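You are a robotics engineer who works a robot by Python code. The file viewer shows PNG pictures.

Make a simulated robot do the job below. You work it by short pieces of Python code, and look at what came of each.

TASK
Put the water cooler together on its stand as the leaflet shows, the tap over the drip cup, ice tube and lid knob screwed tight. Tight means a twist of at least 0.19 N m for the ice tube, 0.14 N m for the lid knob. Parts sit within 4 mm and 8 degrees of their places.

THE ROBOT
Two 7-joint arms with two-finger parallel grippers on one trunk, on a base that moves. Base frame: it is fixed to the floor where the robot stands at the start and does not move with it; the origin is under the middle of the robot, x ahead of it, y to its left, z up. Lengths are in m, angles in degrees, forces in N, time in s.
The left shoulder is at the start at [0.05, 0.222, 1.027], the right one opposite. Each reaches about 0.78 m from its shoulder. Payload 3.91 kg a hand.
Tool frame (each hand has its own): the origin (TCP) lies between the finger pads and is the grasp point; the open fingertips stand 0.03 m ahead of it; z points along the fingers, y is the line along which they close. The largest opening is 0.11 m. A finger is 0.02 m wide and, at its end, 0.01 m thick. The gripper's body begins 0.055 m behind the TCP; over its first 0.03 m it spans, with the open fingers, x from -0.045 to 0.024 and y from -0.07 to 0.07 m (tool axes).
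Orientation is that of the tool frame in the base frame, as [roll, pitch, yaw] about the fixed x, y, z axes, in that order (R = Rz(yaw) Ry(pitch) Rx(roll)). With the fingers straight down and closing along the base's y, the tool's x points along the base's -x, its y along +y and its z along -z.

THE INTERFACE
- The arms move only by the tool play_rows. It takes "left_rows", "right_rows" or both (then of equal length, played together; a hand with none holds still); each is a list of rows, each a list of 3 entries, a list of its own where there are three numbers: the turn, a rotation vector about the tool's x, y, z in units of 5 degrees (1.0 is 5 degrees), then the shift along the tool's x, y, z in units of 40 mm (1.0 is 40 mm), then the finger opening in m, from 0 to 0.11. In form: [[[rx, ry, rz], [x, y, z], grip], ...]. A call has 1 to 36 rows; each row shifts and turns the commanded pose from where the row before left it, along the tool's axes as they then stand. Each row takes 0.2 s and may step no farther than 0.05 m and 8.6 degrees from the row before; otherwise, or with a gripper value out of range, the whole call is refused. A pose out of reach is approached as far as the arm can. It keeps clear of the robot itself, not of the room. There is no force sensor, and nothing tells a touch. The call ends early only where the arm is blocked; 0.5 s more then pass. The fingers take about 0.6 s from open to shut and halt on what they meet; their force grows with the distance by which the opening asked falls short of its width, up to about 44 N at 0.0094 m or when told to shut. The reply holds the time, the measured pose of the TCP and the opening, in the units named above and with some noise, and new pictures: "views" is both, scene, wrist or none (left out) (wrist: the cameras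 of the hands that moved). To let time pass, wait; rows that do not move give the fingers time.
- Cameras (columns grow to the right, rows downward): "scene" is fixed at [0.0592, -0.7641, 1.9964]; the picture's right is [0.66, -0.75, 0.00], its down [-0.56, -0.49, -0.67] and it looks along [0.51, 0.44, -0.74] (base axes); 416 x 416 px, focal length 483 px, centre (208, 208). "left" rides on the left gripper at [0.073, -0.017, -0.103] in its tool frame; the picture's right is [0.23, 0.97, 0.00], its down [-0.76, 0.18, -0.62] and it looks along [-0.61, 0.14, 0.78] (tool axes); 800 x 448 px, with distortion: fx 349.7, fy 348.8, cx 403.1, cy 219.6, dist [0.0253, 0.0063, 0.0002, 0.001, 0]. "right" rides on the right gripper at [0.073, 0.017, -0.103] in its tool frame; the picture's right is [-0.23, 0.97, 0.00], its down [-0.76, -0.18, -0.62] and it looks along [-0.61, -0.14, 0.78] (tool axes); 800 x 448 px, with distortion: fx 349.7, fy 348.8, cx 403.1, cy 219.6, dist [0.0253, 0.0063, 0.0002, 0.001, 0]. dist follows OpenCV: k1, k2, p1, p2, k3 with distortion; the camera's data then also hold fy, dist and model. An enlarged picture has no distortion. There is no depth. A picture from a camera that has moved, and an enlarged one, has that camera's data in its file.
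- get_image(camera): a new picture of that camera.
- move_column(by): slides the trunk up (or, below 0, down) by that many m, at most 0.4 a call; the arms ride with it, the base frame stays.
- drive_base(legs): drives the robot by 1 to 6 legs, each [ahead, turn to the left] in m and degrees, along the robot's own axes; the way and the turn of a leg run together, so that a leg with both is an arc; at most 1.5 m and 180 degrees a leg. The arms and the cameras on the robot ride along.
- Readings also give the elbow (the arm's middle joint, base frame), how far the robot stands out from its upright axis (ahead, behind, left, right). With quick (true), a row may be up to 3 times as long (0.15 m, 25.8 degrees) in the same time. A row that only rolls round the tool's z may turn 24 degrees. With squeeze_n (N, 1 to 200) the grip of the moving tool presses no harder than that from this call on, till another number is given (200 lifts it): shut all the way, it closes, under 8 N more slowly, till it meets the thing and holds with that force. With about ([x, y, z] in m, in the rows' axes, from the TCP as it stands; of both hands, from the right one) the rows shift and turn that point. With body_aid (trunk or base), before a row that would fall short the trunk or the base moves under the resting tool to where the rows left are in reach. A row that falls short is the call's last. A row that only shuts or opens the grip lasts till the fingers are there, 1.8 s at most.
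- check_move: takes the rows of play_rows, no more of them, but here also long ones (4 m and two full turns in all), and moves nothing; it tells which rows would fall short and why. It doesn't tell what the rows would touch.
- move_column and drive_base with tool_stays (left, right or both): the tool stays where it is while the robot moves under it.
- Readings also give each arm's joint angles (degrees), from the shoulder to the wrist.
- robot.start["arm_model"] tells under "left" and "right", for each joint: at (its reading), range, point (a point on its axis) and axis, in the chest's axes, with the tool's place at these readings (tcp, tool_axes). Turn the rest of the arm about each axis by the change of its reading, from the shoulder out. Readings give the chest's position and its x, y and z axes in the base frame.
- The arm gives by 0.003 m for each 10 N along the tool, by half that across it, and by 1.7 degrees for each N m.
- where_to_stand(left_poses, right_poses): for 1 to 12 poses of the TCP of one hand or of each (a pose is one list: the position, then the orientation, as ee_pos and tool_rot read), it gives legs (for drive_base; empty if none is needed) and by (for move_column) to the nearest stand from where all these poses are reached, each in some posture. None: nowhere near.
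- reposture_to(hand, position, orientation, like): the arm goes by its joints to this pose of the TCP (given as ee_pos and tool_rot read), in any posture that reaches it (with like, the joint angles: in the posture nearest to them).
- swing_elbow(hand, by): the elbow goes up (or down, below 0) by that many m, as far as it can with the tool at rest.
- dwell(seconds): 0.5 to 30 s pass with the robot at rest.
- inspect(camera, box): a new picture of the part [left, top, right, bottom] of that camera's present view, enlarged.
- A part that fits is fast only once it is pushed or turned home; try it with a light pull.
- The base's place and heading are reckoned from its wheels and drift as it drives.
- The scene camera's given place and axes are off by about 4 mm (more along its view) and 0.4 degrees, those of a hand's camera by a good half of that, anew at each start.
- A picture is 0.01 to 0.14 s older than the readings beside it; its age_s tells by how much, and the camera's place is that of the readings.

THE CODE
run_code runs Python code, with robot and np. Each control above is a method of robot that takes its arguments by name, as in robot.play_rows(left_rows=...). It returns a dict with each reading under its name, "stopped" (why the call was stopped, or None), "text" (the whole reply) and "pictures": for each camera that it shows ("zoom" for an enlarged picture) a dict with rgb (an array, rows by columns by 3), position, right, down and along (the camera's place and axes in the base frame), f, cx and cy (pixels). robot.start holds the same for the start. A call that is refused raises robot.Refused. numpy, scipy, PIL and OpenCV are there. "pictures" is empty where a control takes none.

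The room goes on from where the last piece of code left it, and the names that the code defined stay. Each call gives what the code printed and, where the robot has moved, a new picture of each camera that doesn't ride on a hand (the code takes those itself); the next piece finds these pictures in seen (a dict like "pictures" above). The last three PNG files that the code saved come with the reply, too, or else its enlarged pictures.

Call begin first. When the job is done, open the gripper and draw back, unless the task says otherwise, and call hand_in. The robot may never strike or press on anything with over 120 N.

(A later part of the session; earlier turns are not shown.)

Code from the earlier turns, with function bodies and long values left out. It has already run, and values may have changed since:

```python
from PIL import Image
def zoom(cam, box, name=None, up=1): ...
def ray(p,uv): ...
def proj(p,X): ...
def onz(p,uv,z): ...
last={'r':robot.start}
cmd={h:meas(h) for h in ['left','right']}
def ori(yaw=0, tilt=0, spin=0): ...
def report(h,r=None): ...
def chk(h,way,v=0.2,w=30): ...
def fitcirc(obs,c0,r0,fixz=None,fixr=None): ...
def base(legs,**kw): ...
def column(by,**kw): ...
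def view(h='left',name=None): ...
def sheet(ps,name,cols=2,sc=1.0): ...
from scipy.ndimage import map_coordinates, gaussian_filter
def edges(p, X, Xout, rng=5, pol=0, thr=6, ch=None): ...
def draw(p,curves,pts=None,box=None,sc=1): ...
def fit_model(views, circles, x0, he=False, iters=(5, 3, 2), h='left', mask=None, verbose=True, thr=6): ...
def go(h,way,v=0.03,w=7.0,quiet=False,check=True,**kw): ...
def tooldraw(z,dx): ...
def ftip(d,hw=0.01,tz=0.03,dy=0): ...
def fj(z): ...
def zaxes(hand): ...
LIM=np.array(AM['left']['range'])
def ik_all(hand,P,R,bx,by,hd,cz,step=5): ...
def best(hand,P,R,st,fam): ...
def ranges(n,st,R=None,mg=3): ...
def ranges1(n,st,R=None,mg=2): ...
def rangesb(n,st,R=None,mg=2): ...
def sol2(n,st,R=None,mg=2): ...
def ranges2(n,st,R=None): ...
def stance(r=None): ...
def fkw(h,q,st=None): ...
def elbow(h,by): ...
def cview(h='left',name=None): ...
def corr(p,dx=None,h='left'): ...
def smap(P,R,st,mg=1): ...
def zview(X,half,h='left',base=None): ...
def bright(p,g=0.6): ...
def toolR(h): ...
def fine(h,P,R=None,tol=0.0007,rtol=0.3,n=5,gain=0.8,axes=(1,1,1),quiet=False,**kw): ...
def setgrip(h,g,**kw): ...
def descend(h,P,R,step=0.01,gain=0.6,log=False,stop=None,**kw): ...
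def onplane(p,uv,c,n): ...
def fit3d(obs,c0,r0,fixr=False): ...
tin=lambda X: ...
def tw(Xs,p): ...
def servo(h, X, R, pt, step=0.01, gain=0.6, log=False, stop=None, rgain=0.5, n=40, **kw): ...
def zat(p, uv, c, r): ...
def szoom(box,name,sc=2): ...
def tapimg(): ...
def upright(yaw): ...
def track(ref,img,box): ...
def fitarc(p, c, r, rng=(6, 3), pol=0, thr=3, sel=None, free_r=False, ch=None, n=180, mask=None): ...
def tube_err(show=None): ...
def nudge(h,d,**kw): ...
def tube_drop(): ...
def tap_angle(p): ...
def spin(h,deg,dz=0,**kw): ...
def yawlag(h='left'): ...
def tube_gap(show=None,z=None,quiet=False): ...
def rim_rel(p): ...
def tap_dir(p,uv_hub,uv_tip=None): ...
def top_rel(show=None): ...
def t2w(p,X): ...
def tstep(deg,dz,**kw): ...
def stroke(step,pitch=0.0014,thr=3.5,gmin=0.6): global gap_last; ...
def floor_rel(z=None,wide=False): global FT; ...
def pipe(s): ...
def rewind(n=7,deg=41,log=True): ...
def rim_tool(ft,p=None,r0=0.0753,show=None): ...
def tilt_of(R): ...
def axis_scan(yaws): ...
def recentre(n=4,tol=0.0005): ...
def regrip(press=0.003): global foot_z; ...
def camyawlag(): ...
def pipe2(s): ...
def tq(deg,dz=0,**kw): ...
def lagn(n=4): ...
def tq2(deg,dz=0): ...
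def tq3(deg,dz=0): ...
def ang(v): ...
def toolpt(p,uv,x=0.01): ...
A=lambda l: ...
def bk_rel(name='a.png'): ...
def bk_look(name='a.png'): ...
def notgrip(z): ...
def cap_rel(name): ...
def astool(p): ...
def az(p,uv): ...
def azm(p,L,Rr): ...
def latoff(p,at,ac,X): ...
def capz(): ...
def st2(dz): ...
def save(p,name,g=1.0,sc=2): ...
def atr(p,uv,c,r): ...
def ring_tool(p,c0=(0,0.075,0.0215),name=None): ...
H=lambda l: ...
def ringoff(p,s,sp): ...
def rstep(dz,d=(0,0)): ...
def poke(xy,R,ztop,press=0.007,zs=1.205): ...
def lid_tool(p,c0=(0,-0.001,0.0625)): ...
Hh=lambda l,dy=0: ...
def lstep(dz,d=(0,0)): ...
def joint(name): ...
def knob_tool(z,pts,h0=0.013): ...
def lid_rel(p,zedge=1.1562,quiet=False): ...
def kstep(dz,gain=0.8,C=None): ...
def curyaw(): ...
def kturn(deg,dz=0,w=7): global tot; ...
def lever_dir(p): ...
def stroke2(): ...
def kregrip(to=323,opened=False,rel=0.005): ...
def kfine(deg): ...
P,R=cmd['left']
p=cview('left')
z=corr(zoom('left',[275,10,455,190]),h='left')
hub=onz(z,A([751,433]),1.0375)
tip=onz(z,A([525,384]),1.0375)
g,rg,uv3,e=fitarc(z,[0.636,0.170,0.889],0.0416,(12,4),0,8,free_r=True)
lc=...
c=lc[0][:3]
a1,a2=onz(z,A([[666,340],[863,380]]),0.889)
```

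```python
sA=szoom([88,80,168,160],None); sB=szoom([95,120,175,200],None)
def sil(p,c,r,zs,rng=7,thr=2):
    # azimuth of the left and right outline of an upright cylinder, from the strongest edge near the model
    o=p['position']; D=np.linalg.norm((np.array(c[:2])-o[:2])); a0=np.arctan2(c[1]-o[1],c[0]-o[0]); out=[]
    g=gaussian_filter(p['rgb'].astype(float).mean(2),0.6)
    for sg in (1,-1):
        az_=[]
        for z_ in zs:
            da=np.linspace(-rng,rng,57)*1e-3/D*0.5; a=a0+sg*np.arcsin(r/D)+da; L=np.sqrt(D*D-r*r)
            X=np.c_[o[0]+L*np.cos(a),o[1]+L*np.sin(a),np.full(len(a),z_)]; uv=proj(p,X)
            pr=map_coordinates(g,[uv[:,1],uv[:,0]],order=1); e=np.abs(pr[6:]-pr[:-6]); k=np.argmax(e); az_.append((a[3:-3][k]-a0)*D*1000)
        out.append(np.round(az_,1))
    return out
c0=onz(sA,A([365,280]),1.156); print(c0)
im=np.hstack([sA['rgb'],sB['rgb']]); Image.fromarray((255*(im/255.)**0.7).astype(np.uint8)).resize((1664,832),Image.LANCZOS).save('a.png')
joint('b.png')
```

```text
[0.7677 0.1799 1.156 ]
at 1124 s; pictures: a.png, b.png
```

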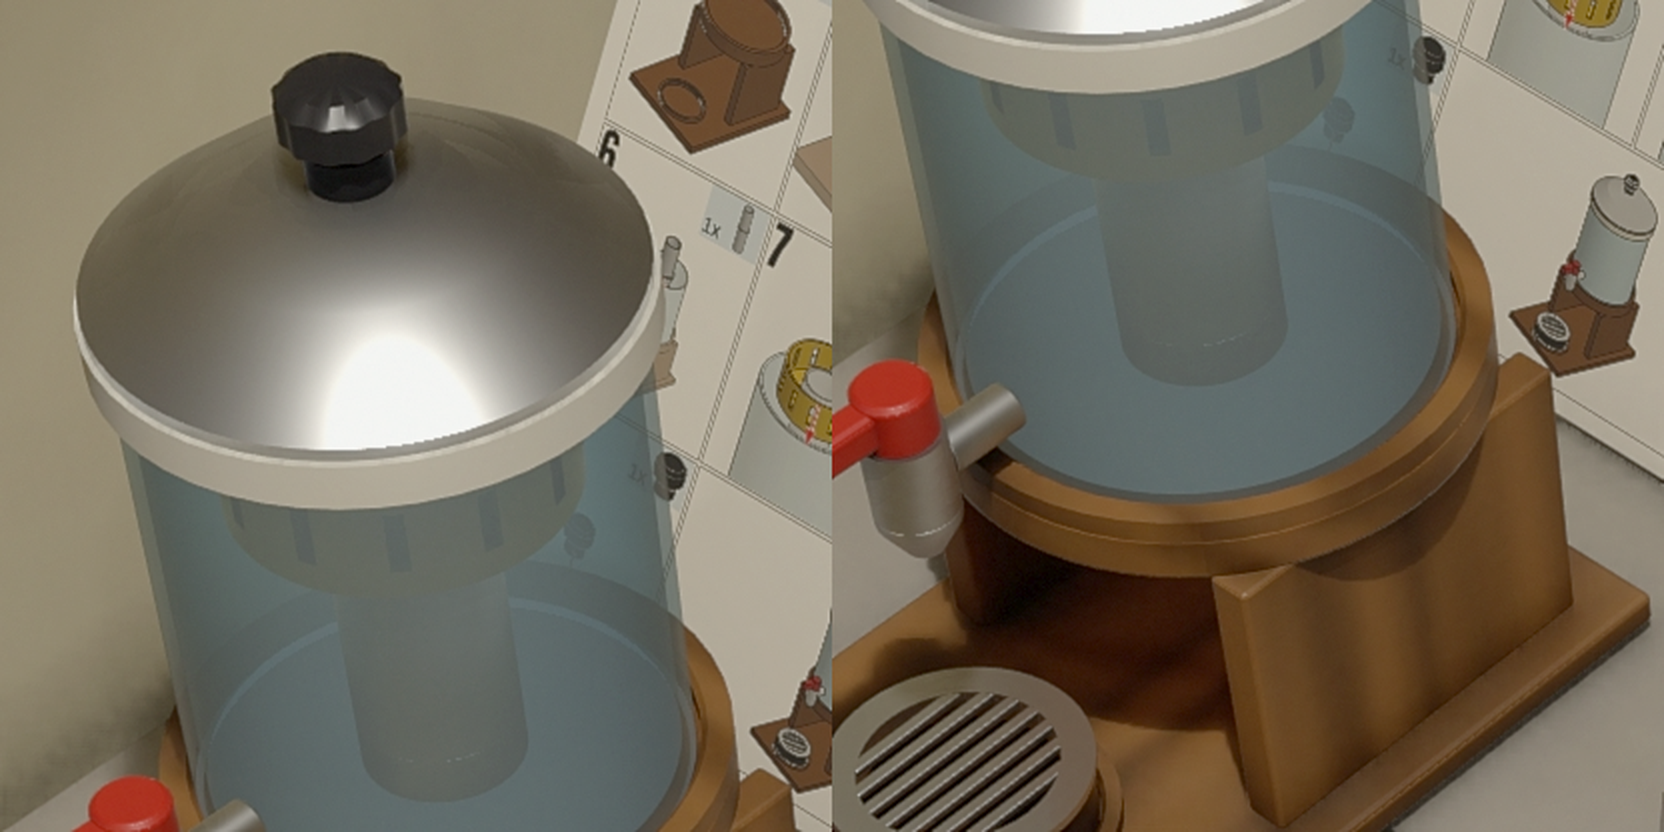

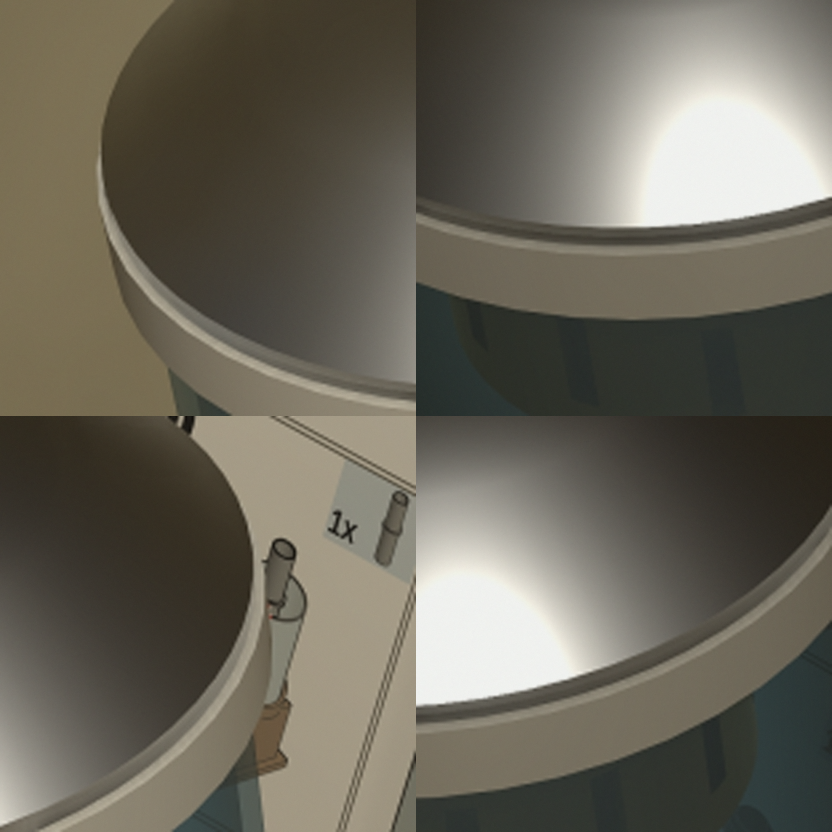

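```python
B=lambda l:(np.array(l,float)-[832,0])/2
items={'seat':(sB,B([[919,325],[921,340]]),B([[1493,315],[1498,365]])),
'tank low':(sB,B([[920,232],[938,325]]),B([[1431,130],[1441,205]])),
'tank up':(sA,A([[121,440],[150,585]]),A([[656,380],[674,535]])),
'ring':(sA,A([[74,315],[82,360]]),A([[659,272],[664,310]])),
'lid':(sA,A([[77,290],[77,296]]),A([[653,250],[654,258]])),
'knob foot':(sA,A([[305,170],[307,182]]),A([[393,160],[395,174]])),
'tube':(sA,A([[338,610],[361,755]]),A([[506,590],[527,735]])),
'basket':(sA,A([[222,497],[224,507]]),A([[581,455],[584,478]]))}
ref=None
for k,(p_,L_,R_) in items.items():
    a=azm(p_,L_,R_); ref=a[0] if ref is None else ref; print(k,'left of seat by %.1f mm'%((a[0]-ref)*1167),'r %.1f'%(np.sin(a[1])*1180))
s=szoom([86,148,112,174],None); save(s,'a.png',0.7)
s=szoom([90,178,126,214],None); save(s,'b.png',0.6)
```

```text
seat left of seat by 0.0 mm r 85.2
tank low left of seat by 3.3 mm r 76.0
tank up left of seat by 2.6 mm r 75.8
ring left of seat by 3.4 mm r 80.6
lid left of seat by 2.8 mm r 79.0
knob foot left of seat by 3.4 mm r 11.9
tube left of seat by 2.2 mm r 24.9
basket left of seat by 2.2 mm r 51.5
at 1124 s; pictures: a.png, b.png
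```

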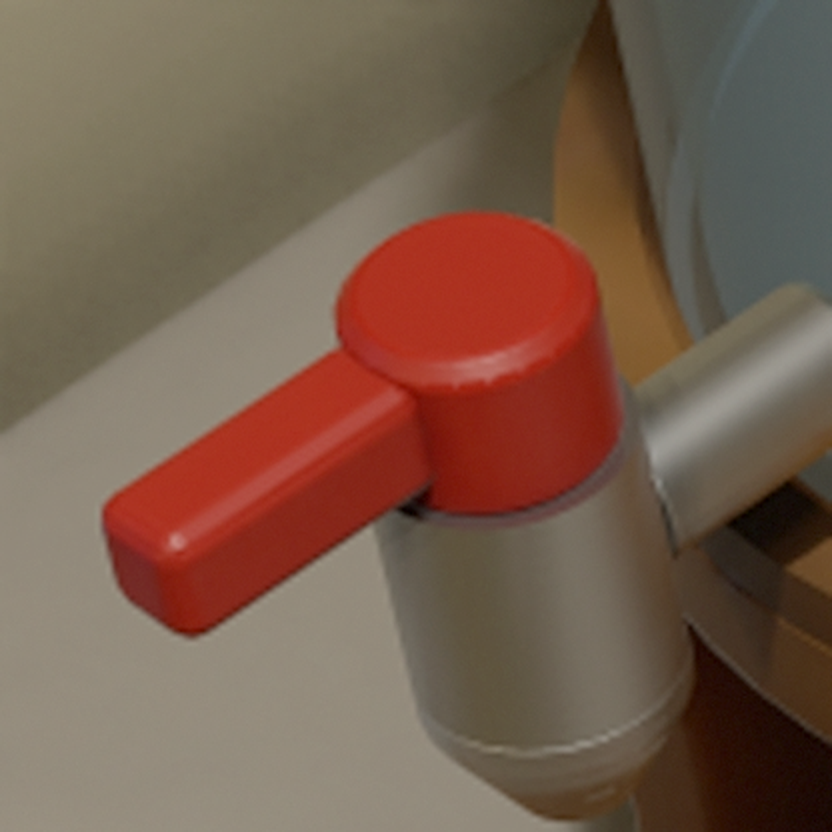

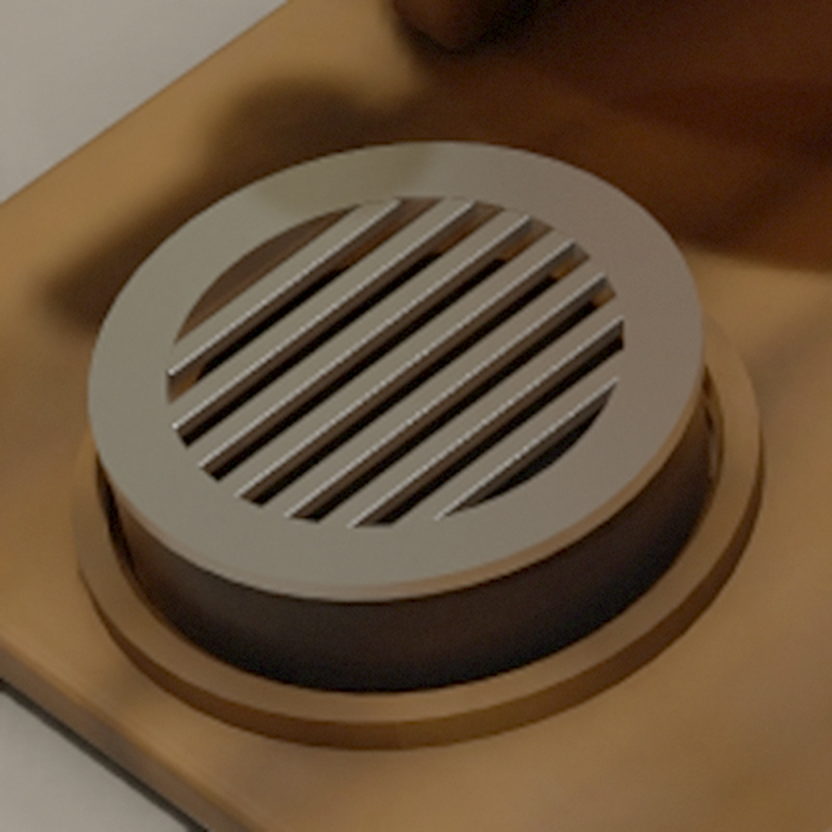

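```python
r=column(0.06)
r=base([[0,31]])
setgrip('left',0.11)
report('left'); st=stance()
R=ori(112,12,0)
print(smap(np.array([0.835,0.02,1.11]),R,st))
way=[([0.81,-0.06,1.12],ori(112)),([0.835,0.02,1.11],R)]
chk('left',way)
go('left',way,v=0.02,w=6)
p=cview('left'); save(p,'a.png',0.7); print(p['position'])
```

```text
None [0.3321, -0.3919, 1.2316] [-0.474, 0.009] 1125.5
None [0.3345, -0.3909, -23.4] [0.3321, -0.3917, 1.2316] 1127.7 [0.418, 0.293, 0.576, 0.558]
grip 0.1096 [0.8067, -0.1331, 1.1224] [-180.0, -0.2, -1.4]
left pos [ 0.8067 -0.1331  1.1224] rot [-180.0, -0.2, -1.4] dP(mm) [-0.2  0.2 -0.1] dR [0. 0. 0.] w 0.1096 q [11.9, 105.8, -7.0, 113.2, -73.8, 88.7, 42.6] elb [0.5856, 0.0551, 1.3118] chest [0.3321, -0.3918, 1.2316] t 1128.4
...............|.02345675421...
every row is in reach
left pos [0.8362 0.0196 1.1076] rot [180.0, 11.8, -68.2] dP(mm) [ 1.2 -0.4 -2.4] dR [-0.19 -0.07 -0.2 ] w 0.1096 q [22.4, 105.8, -25.8, 92.6, -84.4, 94.5, -49.0] elb [0.5741, 0.0623, 1.3059] chest [0.3321, -0.3918, 1.2316] t 1132.2
[ 0.8897 -0.0629  1.1928]
at 1133 s; pictures: scene, a.png
```

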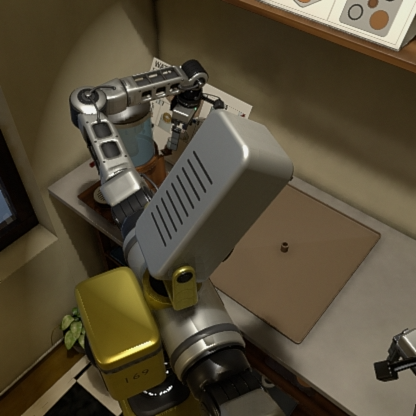

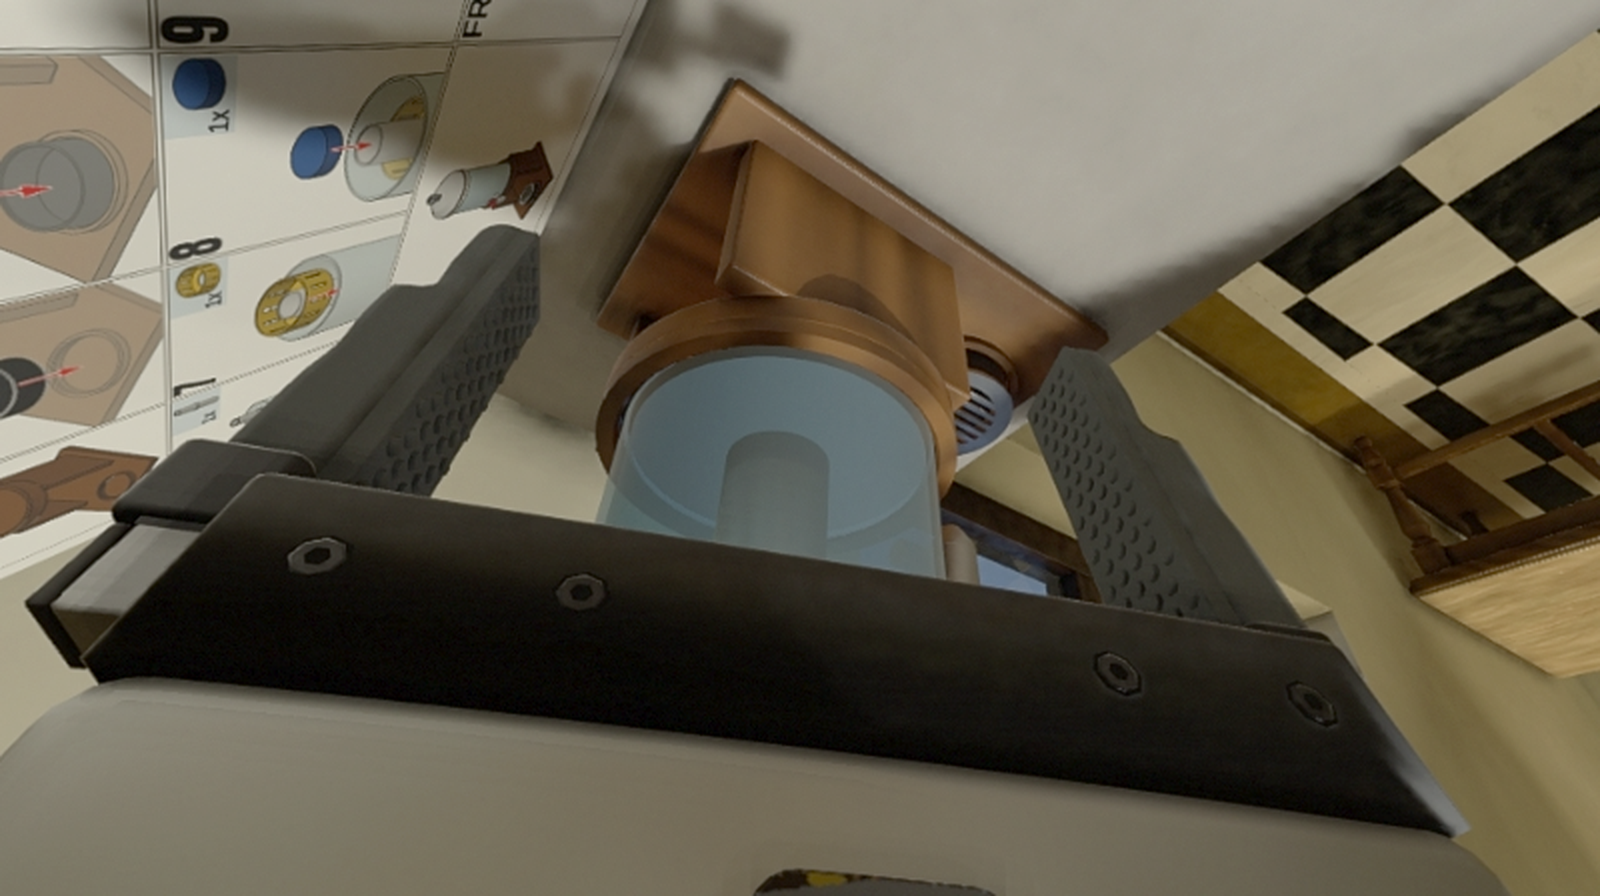

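```python
zs=corr(zoom('left',[285,150,495,268]),h='left'); save(zs,'a.png',0.7)
```

```text
at 1133 s; pictures: a.png
```

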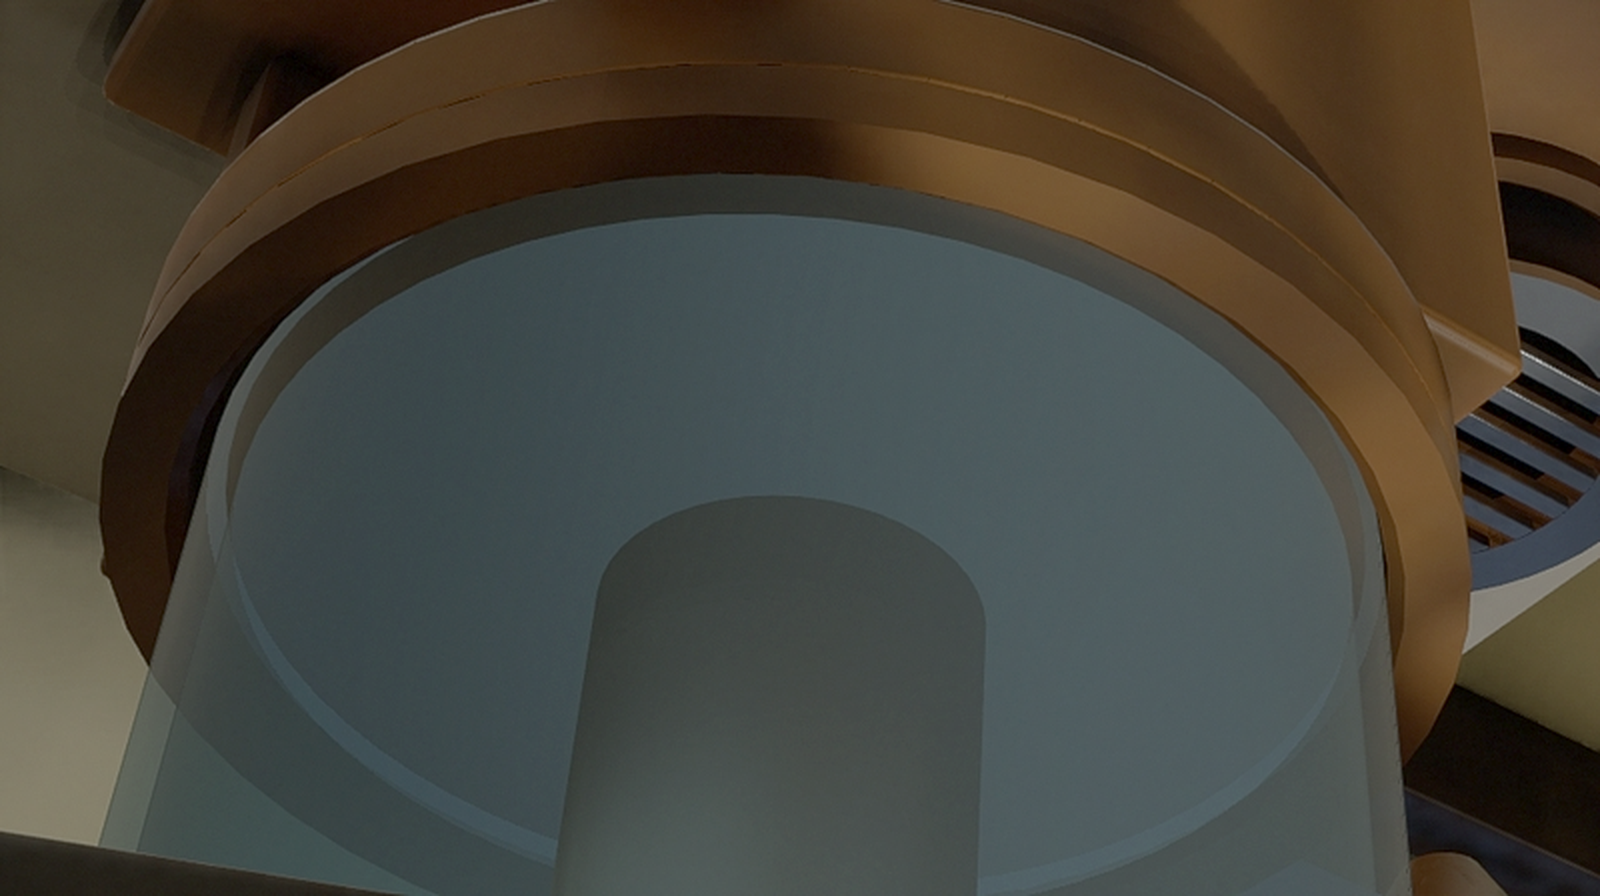

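```python
so=A([[100,510],[121,400],[230,247],[480,137],[750,114],[1010,154],[1250,265],[1420,430],[1470,590],[1455,690],[1405,762],[148,662]])
si=A([[166,500],[195,400],[310,277],[480,207],[750,173],[1000,213],[1230,320],[1370,480],[1403,610]])
fl=A([[750,213],[500,252],[330,360],[240,480],[1020,263],[1230,385],[1330,510],[1352,610]])
for zz in (0.983,0.986):
    a=fitcirc([(zs,so)],[0.756,0.172,zz],0.085,fixz=zz); b=fitcirc([(zs,si)],[0.756,0.172,zz],0.078,fixz=zz); print(zz,'seat out',a,'\n   in',b)
aS=np.arctan2(*(a[0][:2]-zs['position'][:2])[::-1])
for nm,L_,R_ in (('tank',[[205,490],[100,835]],[[1385,560],[1410,850]]),('tube',[[597,600],[553,880]],[[986,630],[977,880]])):
    at=azm(zs,A(L_),A(R_)); n,o,D=latoff(zs,at[0],aS,a[0][:3]); print(nm,n,o*1000,'r',D*np.sin(at[1]),at[2:])
n2,o2=n,o
sL=szoom([96,140,122,166],None); sR=szoom([140,134,166,160],None)
Image.fromarray((255*(np.hstack([sL['rgb'],sR['rgb']])/255.)**0.6).astype(np.uint8)).resize((1664,832),Image.LANCZOS).save('a.png')
save(sB,'b.png',0.6,4)
```

```text
0.983 seat out (array([0.7551, 0.1738, 0.983 , 0.0872]), np.float64(0.0005774955986309127)) 
   in (array([0.7552, 0.1741, 0.983 , 0.0791]), np.float64(0.0002745343408661848))
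0.986 seat out (array([0.7571, 0.1704, 0.986 , 0.086 ]), np.float64(0.0005692371500920578)) 
   in (array([0.7572, 0.1707, 0.986 , 0.078 ]), np.float64(0.00027060837553668365))
tank [-0.867  -0.4982] 1.2096377392529396 r 0.0748295228852583 (array([ 0.  , -0.15]), array([32.32, 32.29]))
tube [-0.8674 -0.4976] 1.0133901821508586 r 0.024870474900868165 (array([ 0.  , -0.02]), array([10.63, 10.62]))
at 1133 s; pictures: a.png, b.png
```

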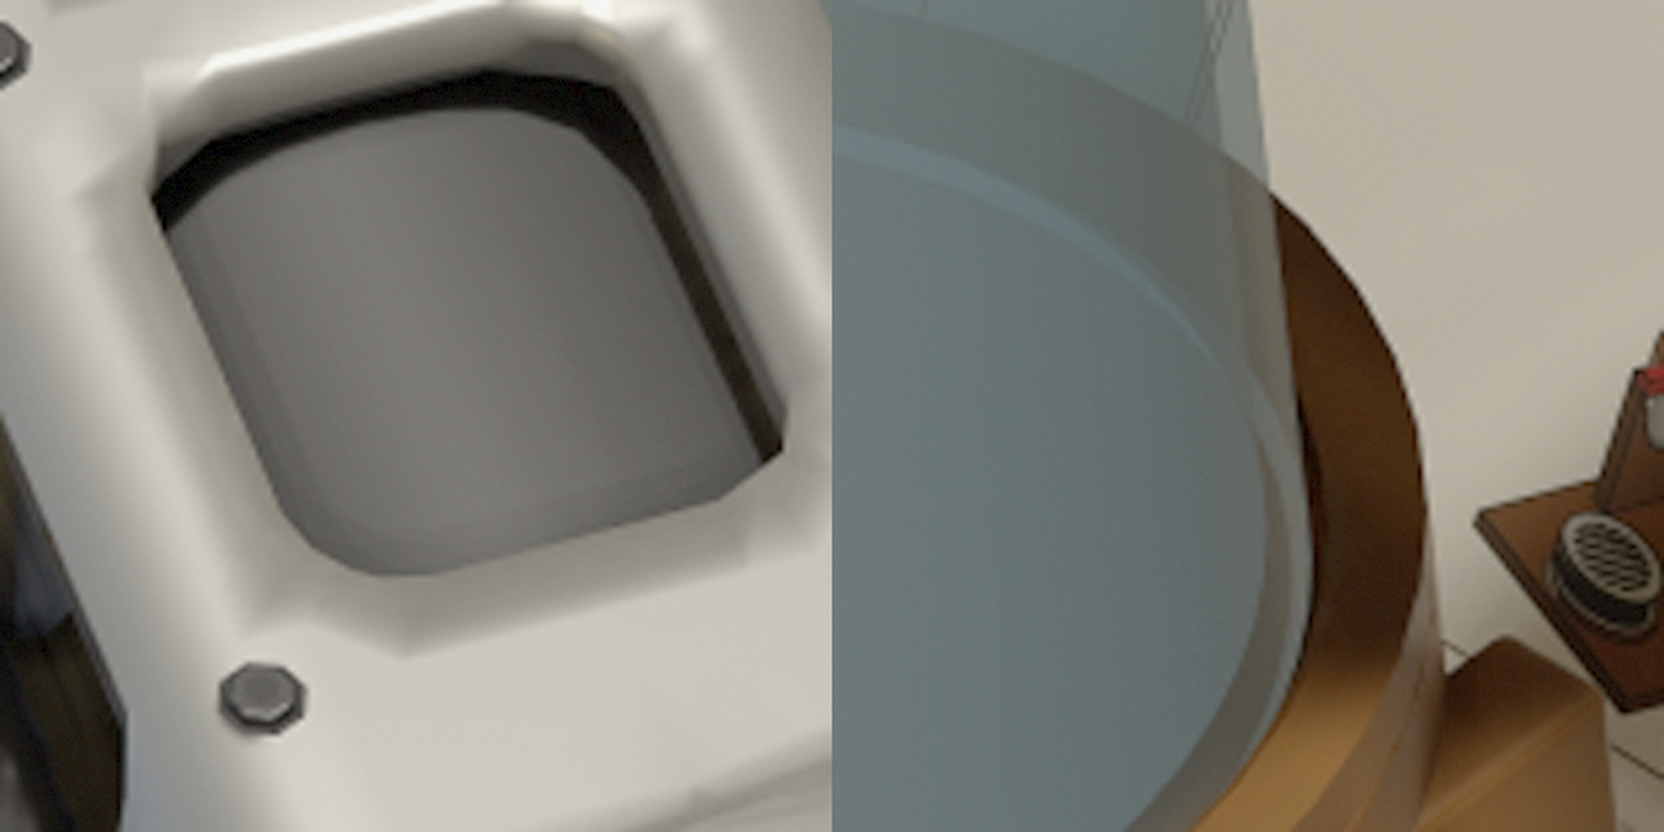

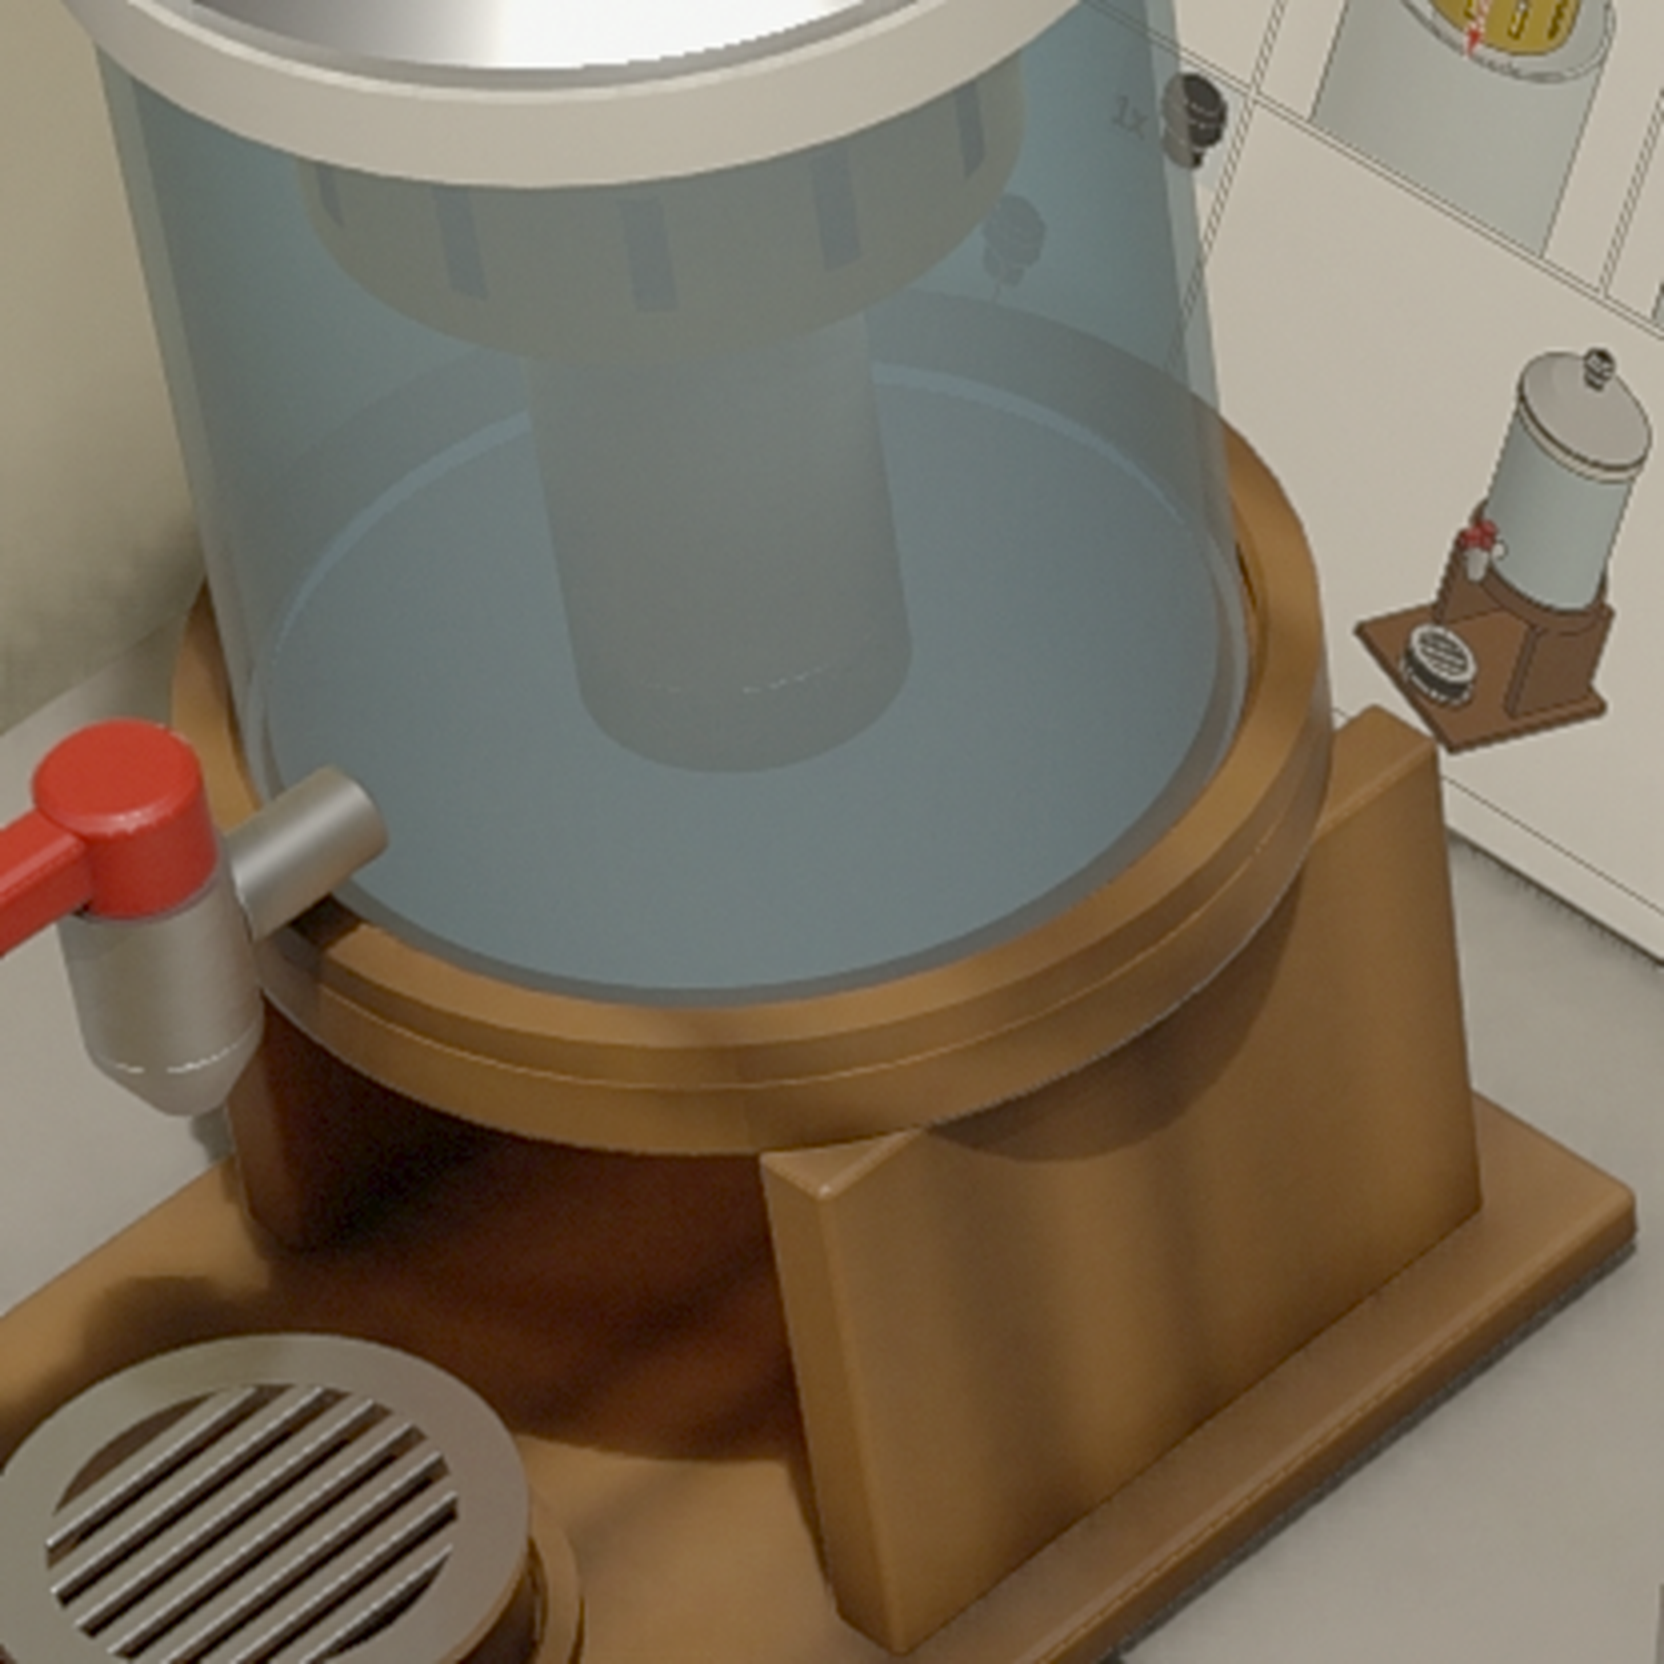

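```python
R=ori(80,22,0); st=stance()
Pv=np.array([0.68,0.02,1.10])
print(smap(Pv,R,st))
way=[([0.80,-0.03,1.11],ori(100,12)),([0.72,-0.01,1.11],ori(85,20)),(Pv,R)]
c=chk('left',way)
if 'every row is in reach' in c['text']:
    go('left',way,v=0.02,w=6)
    p=cview('left'); save(p,'a.png',0.7); print(p['position'])
    z=zview([0.64,0.17,1.025],0.03,base=p); save(z,'b.png',0.6)
```

```text
...............|.....01222220..
every row is in reach
left pos [0.6796 0.023  1.0996] rot [-179.9, 21.8, -100.2] dP(mm) [-0.4  3.  -0.4] dR [-0.21 -0.06 -0.24] w 0.1096 q [48.1, 138.8, -61.9, 135.3, -91.4, 73.9, -69.0] elb [0.4137, 0.0431, 1.3813] chest [0.3321, -0.3918, 1.2314] t 1135.6
[ 0.6782 -0.0882  1.1654]
at 1136 s; pictures: scene, a.png, b.png
```

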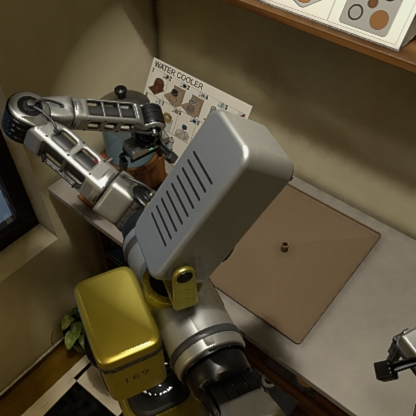

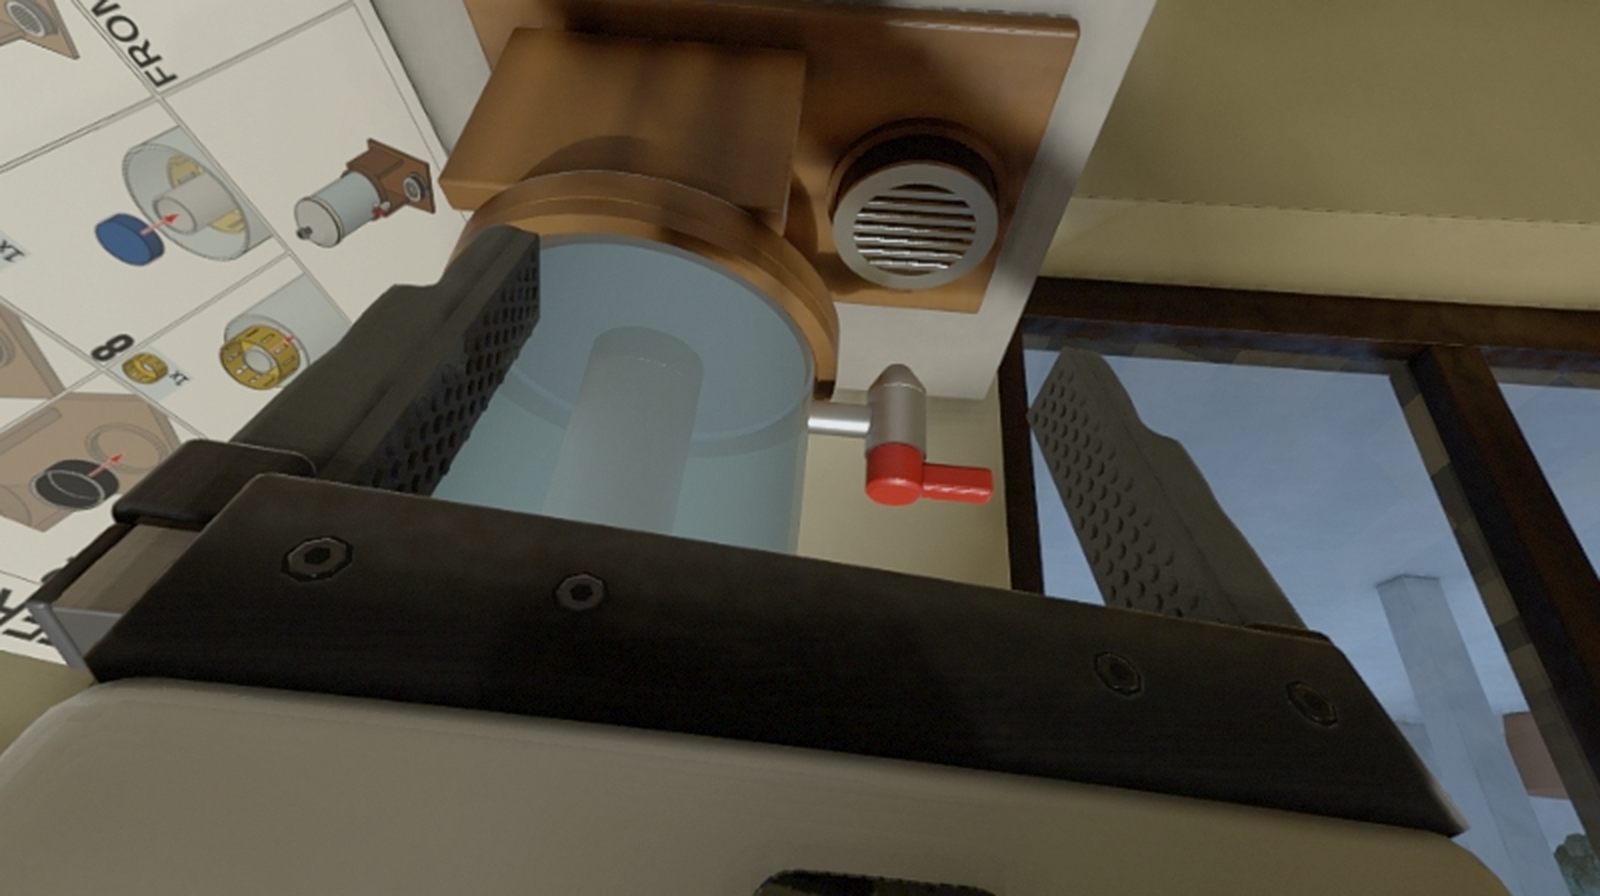

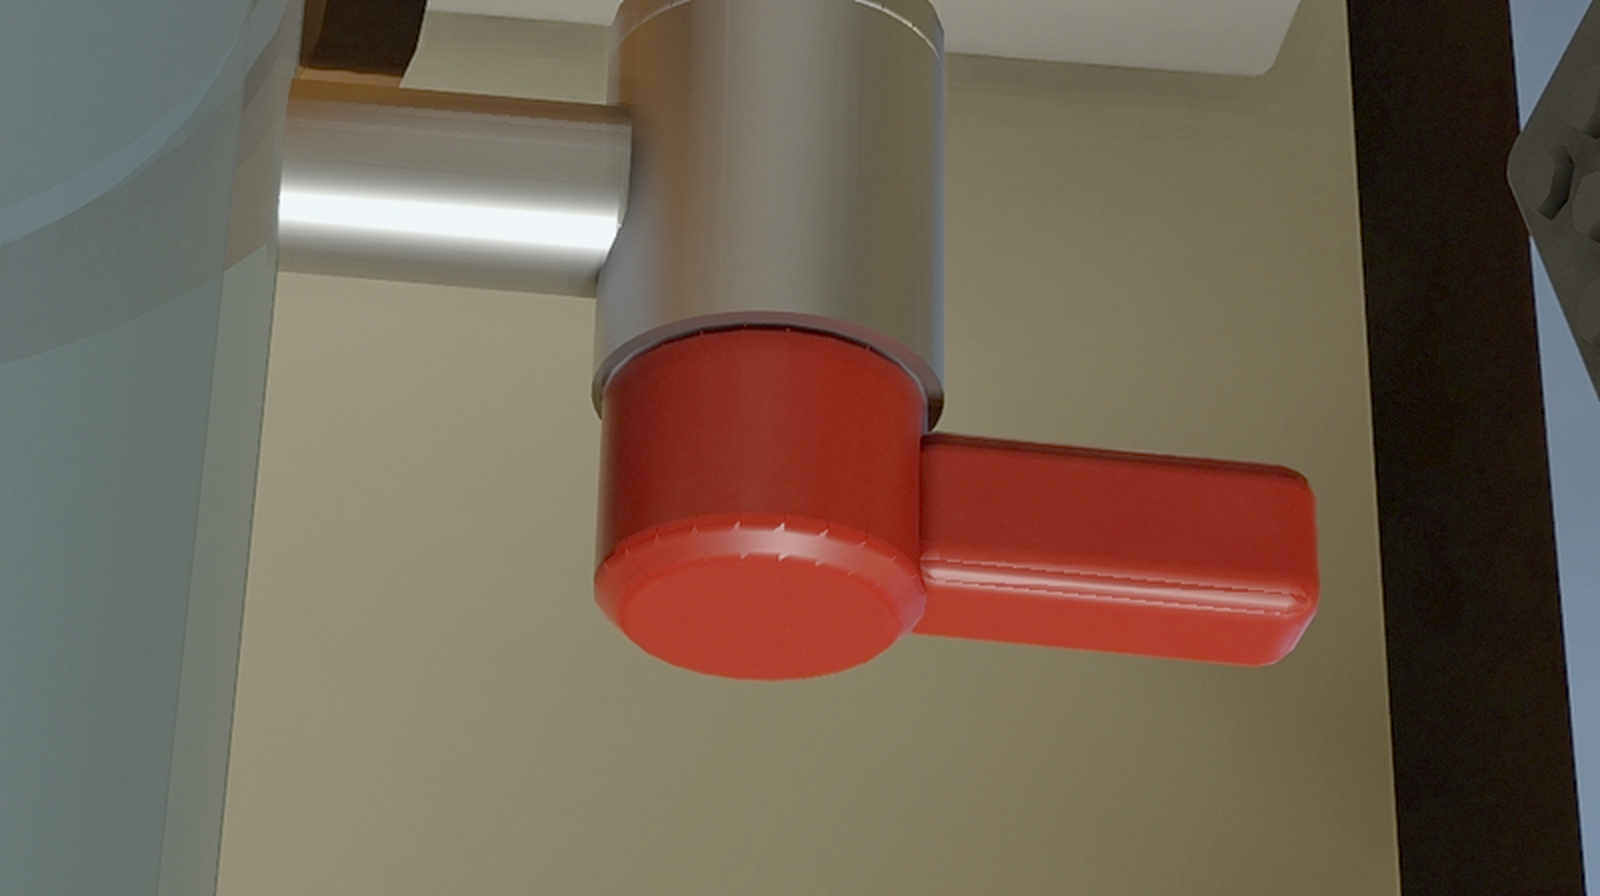

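```python
p_side=p
sp_tip=onz  # placeholder
def onaxis(p,uv,c):
    d=ray(p,uv); o=p['position']; t=((np.array(c)-o[:2])@d[:2])/(d[:2]@d[:2]); return o+d*t
TAP=np.array([0.6435,0.1712])
print('hub top',onaxis(z,A([761,617]),TAP),'spout',onaxis(p,A([897,368]),TAP),'joint',onaxis(z,A([768,402]),TAP))
st=stance()
for hd in (60,70,80):
  for tl in (90,):
    for spn in (90,-90):
        R=ori(hd,tl,spn); P=np.r_[TAP,1.0]-0.018*R[:,2]
        o=ik_all('left',P,R,*st,step=4); o=o[o[:,7]>3] if len(o) else o
        print(hd,spn,'cam side',np.round(R[:,0],2),len(o))
        if len(o):
            k=o[(o[:,1]>60)]; 
            for row in k[np.argsort(-k[:,7])][:2]: print('    ',np.round(row,2))
print(LIM, last['r']['left_joint angles'])
```

```text
hub top [0.6431 0.1711 1.0382] spout [0.6432 0.1712 0.9738] joint [0.643  0.1711 1.0204]
60 90 cam side [-0.87  0.5  -0.  ] 108
     [  56.89  110.92 -137.76  123.17  -22.47 -106.2    71.92    8.8    15.92    0.5     0.09    1.27]
     [  49.66  108.45 -132.94  123.17  -19.65 -107.48   75.4     7.52   11.92    0.52    0.08    1.27]
60 -90 cam side [ 0.87 -0.5  -0.  ] 108
     [  56.89  110.92 -137.76  123.17  -22.47 -106.2  -108.08    8.8    15.92    0.5     0.09    1.27]
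     [  49.66  108.45 -132.94  123.17  -19.65 -107.48 -104.6     7.52   11.92    0.52    0.08    1.27]
70 90 cam side [-0.94  0.34 -0.  ] 116
     [ 127.28   70.11  136.63  123.19   18.89 -107.76  103.96    7.24  -11.3     0.65    0.02    1.27]
     [ -52.72  109.89  -43.37  123.19   18.89 -107.76  103.96    7.24  -11.3     0.65    0.02    1.27]
70 -90 cam side [ 0.94 -0.34 -0.  ] 116
     [ 127.28   70.11  136.63  123.19   18.89 -107.76  -76.04    7.24  -11.3     0.65    0.02    1.27]
     [ -52.72  109.89  -43.37  123.19   18.89 -107.76  -76.04    7.24  -11.3     0.65    0.02    1.27]
80 90 cam side [-0.98  0.17 -0.  ] 127
     [ -52.82  112.15  -37.44  121.28 -147.81  104.26  -78.52   10.74   -3.28    0.66    0.01    1.28]
     [ -52.82  112.15  -37.44  121.28   32.19 -104.26  101.48   10.74   -3.28    0.66    0.01    1.28]
80 -90 cam side [ 0.98 -0.17 -0.  ] 127
     [ -52.82  112.15  -37.44  121.28   32.19 -104.26  -78.52   10.74   -3.28    0.66    0.01    1.28]
     [ -52.82  112.15  -37.44  121.28 -147.81  104.26  101.48   10.74   -3.28    0.66    0.01    1.28]
[[ -66.  170.]
 [ -23.  147.]
 [-147.  147.]
 [   2.  144.]
 [-164.  164.]
 [-115.  115.]
 [-172.  172.]] [48.0, 138.7, -61.8, 135.3, -91.3, 74.0, -68.9]
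at 1136 s; pictures: none, as the robot has not moved
```

```python
q0=np.array(last['r']['left_joint angles'])
for cz in (1.23,1.15):
  for hd in (15,30,45):
    for spn in (90,-90):
        R=ori(hd,90,spn); P=np.r_[TAP,1.005]-0.018*R[:,2]
        o=ik_all('left',P,R,st[0],st[1],st[2],cz,step=4)
        o=o[(o[:,7]>8)&(np.abs(o[:,6])<160)]
        d=np.abs(o[:,:7]-q0)[:,:6].sum(1)
        for row in o[np.argsort(d)][:1]: print(cz,hd,spn,np.round(row[:9],0),np.round(row[9:],2))
for hd in (20,35):
  for spn in (90,-90):
    R=ori(hd,90,spn); P=np.r_[TAP,1.005]-0.018*R[:,2]
    way=[([0.66,-0.0,1.10],ori(70,20,0)),([0.58,0.04,1.08],ori(50,35,spn*0.4)),([0.54,0.08,1.04],ori(hd+5,65,spn*0.8)),(P-0.09*R[:,2],R),(P,R)]
    print(hd,spn); chk('left',way,v=0.05,w=12)
```

```text
1.23 15 90 [ -7.   2. 114. 103. -90.  75.  18.  25. 174.] [ 0.44 -0.16  0.94]
1.23 15 -90 [  19.   20.  135.  103.   65. -106.   12.    9. -146.] [ 0.58 -0.13  0.97]
1.23 30 90 [  32.  107. -138.  113.  -50. -106.   93.    9.  -18.] [0.54 0.08 1.28]
1.23 30 -90 [  32.  107. -138.  113.  -50. -106.  -87.    9.  -18.] [0.54 0.08 1.28]
1.23 45 90 [  42.  110. -136.  121.  -37. -104.   82.   11.   -3.] [0.52 0.08 1.29]
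1.23 45 -90 [  42.  110. -136.  121.  -37. -104.  -98.   11.   -3.] [0.52 0.08 1.29]
1.15 15 90 [  49.  139. -136.  113.  -86.  -77.   97.    8.   13.] [0.39 0.05 1.28]
1.15 15 -90 [  49.  139. -136.  113.  -86.  -77.  -83.    8.   13.] [0.39 0.05 1.28]
1.15 30 90 [  47.  138. -133.  124.  -67.  -79.   83.    9.   15.] [0.4  0.05 1.29]
1.15 30 -90 [  47.  138. -133.  124.  -67.  -79.  -97.    9.   15.] [0.4  0.05 1.29]
1.15 45 90 [  49.  137. -128.  132.  -47.  -84.   69.   10.   22.] [0.4  0.05 1.28]
1.15 45 -90 [  49.  137. -128.  132.  -47.  -84. -111.   10.   22.] [0.4  0.05 1.28]
20 90
left hand would fall short: row 2, 3, 4, 5, 6, 7, 8, 9, 10, 11, 12, 13, 14, 15, 16, 17 (row 2: joint 4 at its end (1 is at the shoulder); short by 0.007 m and 4.0 degrees; another posture of the arm reaches the last pose; with body_aid the robot looks for a place from which the rows are in reach)
20 -90
left hand would fall short: row 2, 3, 4, 5, 6, 7, 8, 9, 10, 11, 12, 13 (row 2: joint 4 at its end (1 is at the shoulder); short by 0.018 m and 5.0 degrees; another posture of the arm reaches the last pose; with body_aid the robot looks for a place from which the rows are in reach)
35 90
left hand would fall short: row 2, 3, 4, 5, 6, 7, 8, 9, 10, 11, 12, 13, 14, 15, 16 (row 2: joint 4 at its end (1 is at the shoulder); short by 0.007 m and 4.0 degrees; another posture of the arm reaches the last pose; with body_aid the robot looks for a place from which the rows are in reach)
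35 -90
left hand would fall short: row 2, 3, 4, 5, 6, 7, 8, 9, 10, 11, 12, 13 (row 2: joint 4 at its end (1 is at the shoulder); short by 0.018 m and 5.0 degrees; another posture of the arm reaches the last pose; with body_aid the robot looks for a place from which the rows are in reach)
at 1136 s; pictures: scene
```

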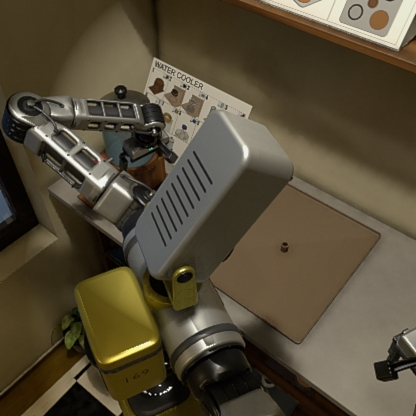

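```python
Rp=ori(42,36,0); HUB=np.array([0.6432,0.1712,1.0382])
edge=np.array([0.0095,-0.0009,0.0305])
Pp=HUB-Rp@edge; print(Pp,Rp[:,0],Rp[:,2])
def clear(P,R):
    g=np.array([[x,y,z_] for x in (-0.05,-0.02,0.03) for y in np.linspace(-0.075,0.075,11) for z_ in (-0.055,-0.085,-0.12,-0.15)])
    X=P+g@R.T; X=X[X[:,2]<1.21]; return round(float(np.min(np.hypot(X[:,0]-0.7567,X[:,1]-0.173))-0.081),3)
way=[([0.66,0.03,1.11],ori(70,25)),([0.625,0.09,1.10],ori(48,33)),(Pp+[0,0,0.025],Rp)]
print([clear(np.array(P),R) for P,R in way],clear(Pp,Rp)); print(smap(Pp,Rp,stance()))
setgrip('left',0.0)
chk('left',way+[(Pp-[0,0,0.005],Rp)],v=0.05,w=12)
```

```text
[0.635  0.165  1.0685] [-0.6012 -0.5413 -0.5878] [ 0.4368  0.3933 -0.809 ]
[0.064, 0.057, 0.007] 0.007
.......100000..|..............1
grip 0.0 [0.6798, 0.0228, 1.0999] [-179.9, 21.9, -100.1]
left hand would fall short: row 3, 4, 5, 6 (row 3: joint 2 at its end (1 is at the shoulder); short by 0.031 m and 10.0 degrees; another posture of the arm reaches the last pose; with body_aid the robot looks for a place from which the rows are in reach)
at 1137 s; pictures: scene
```

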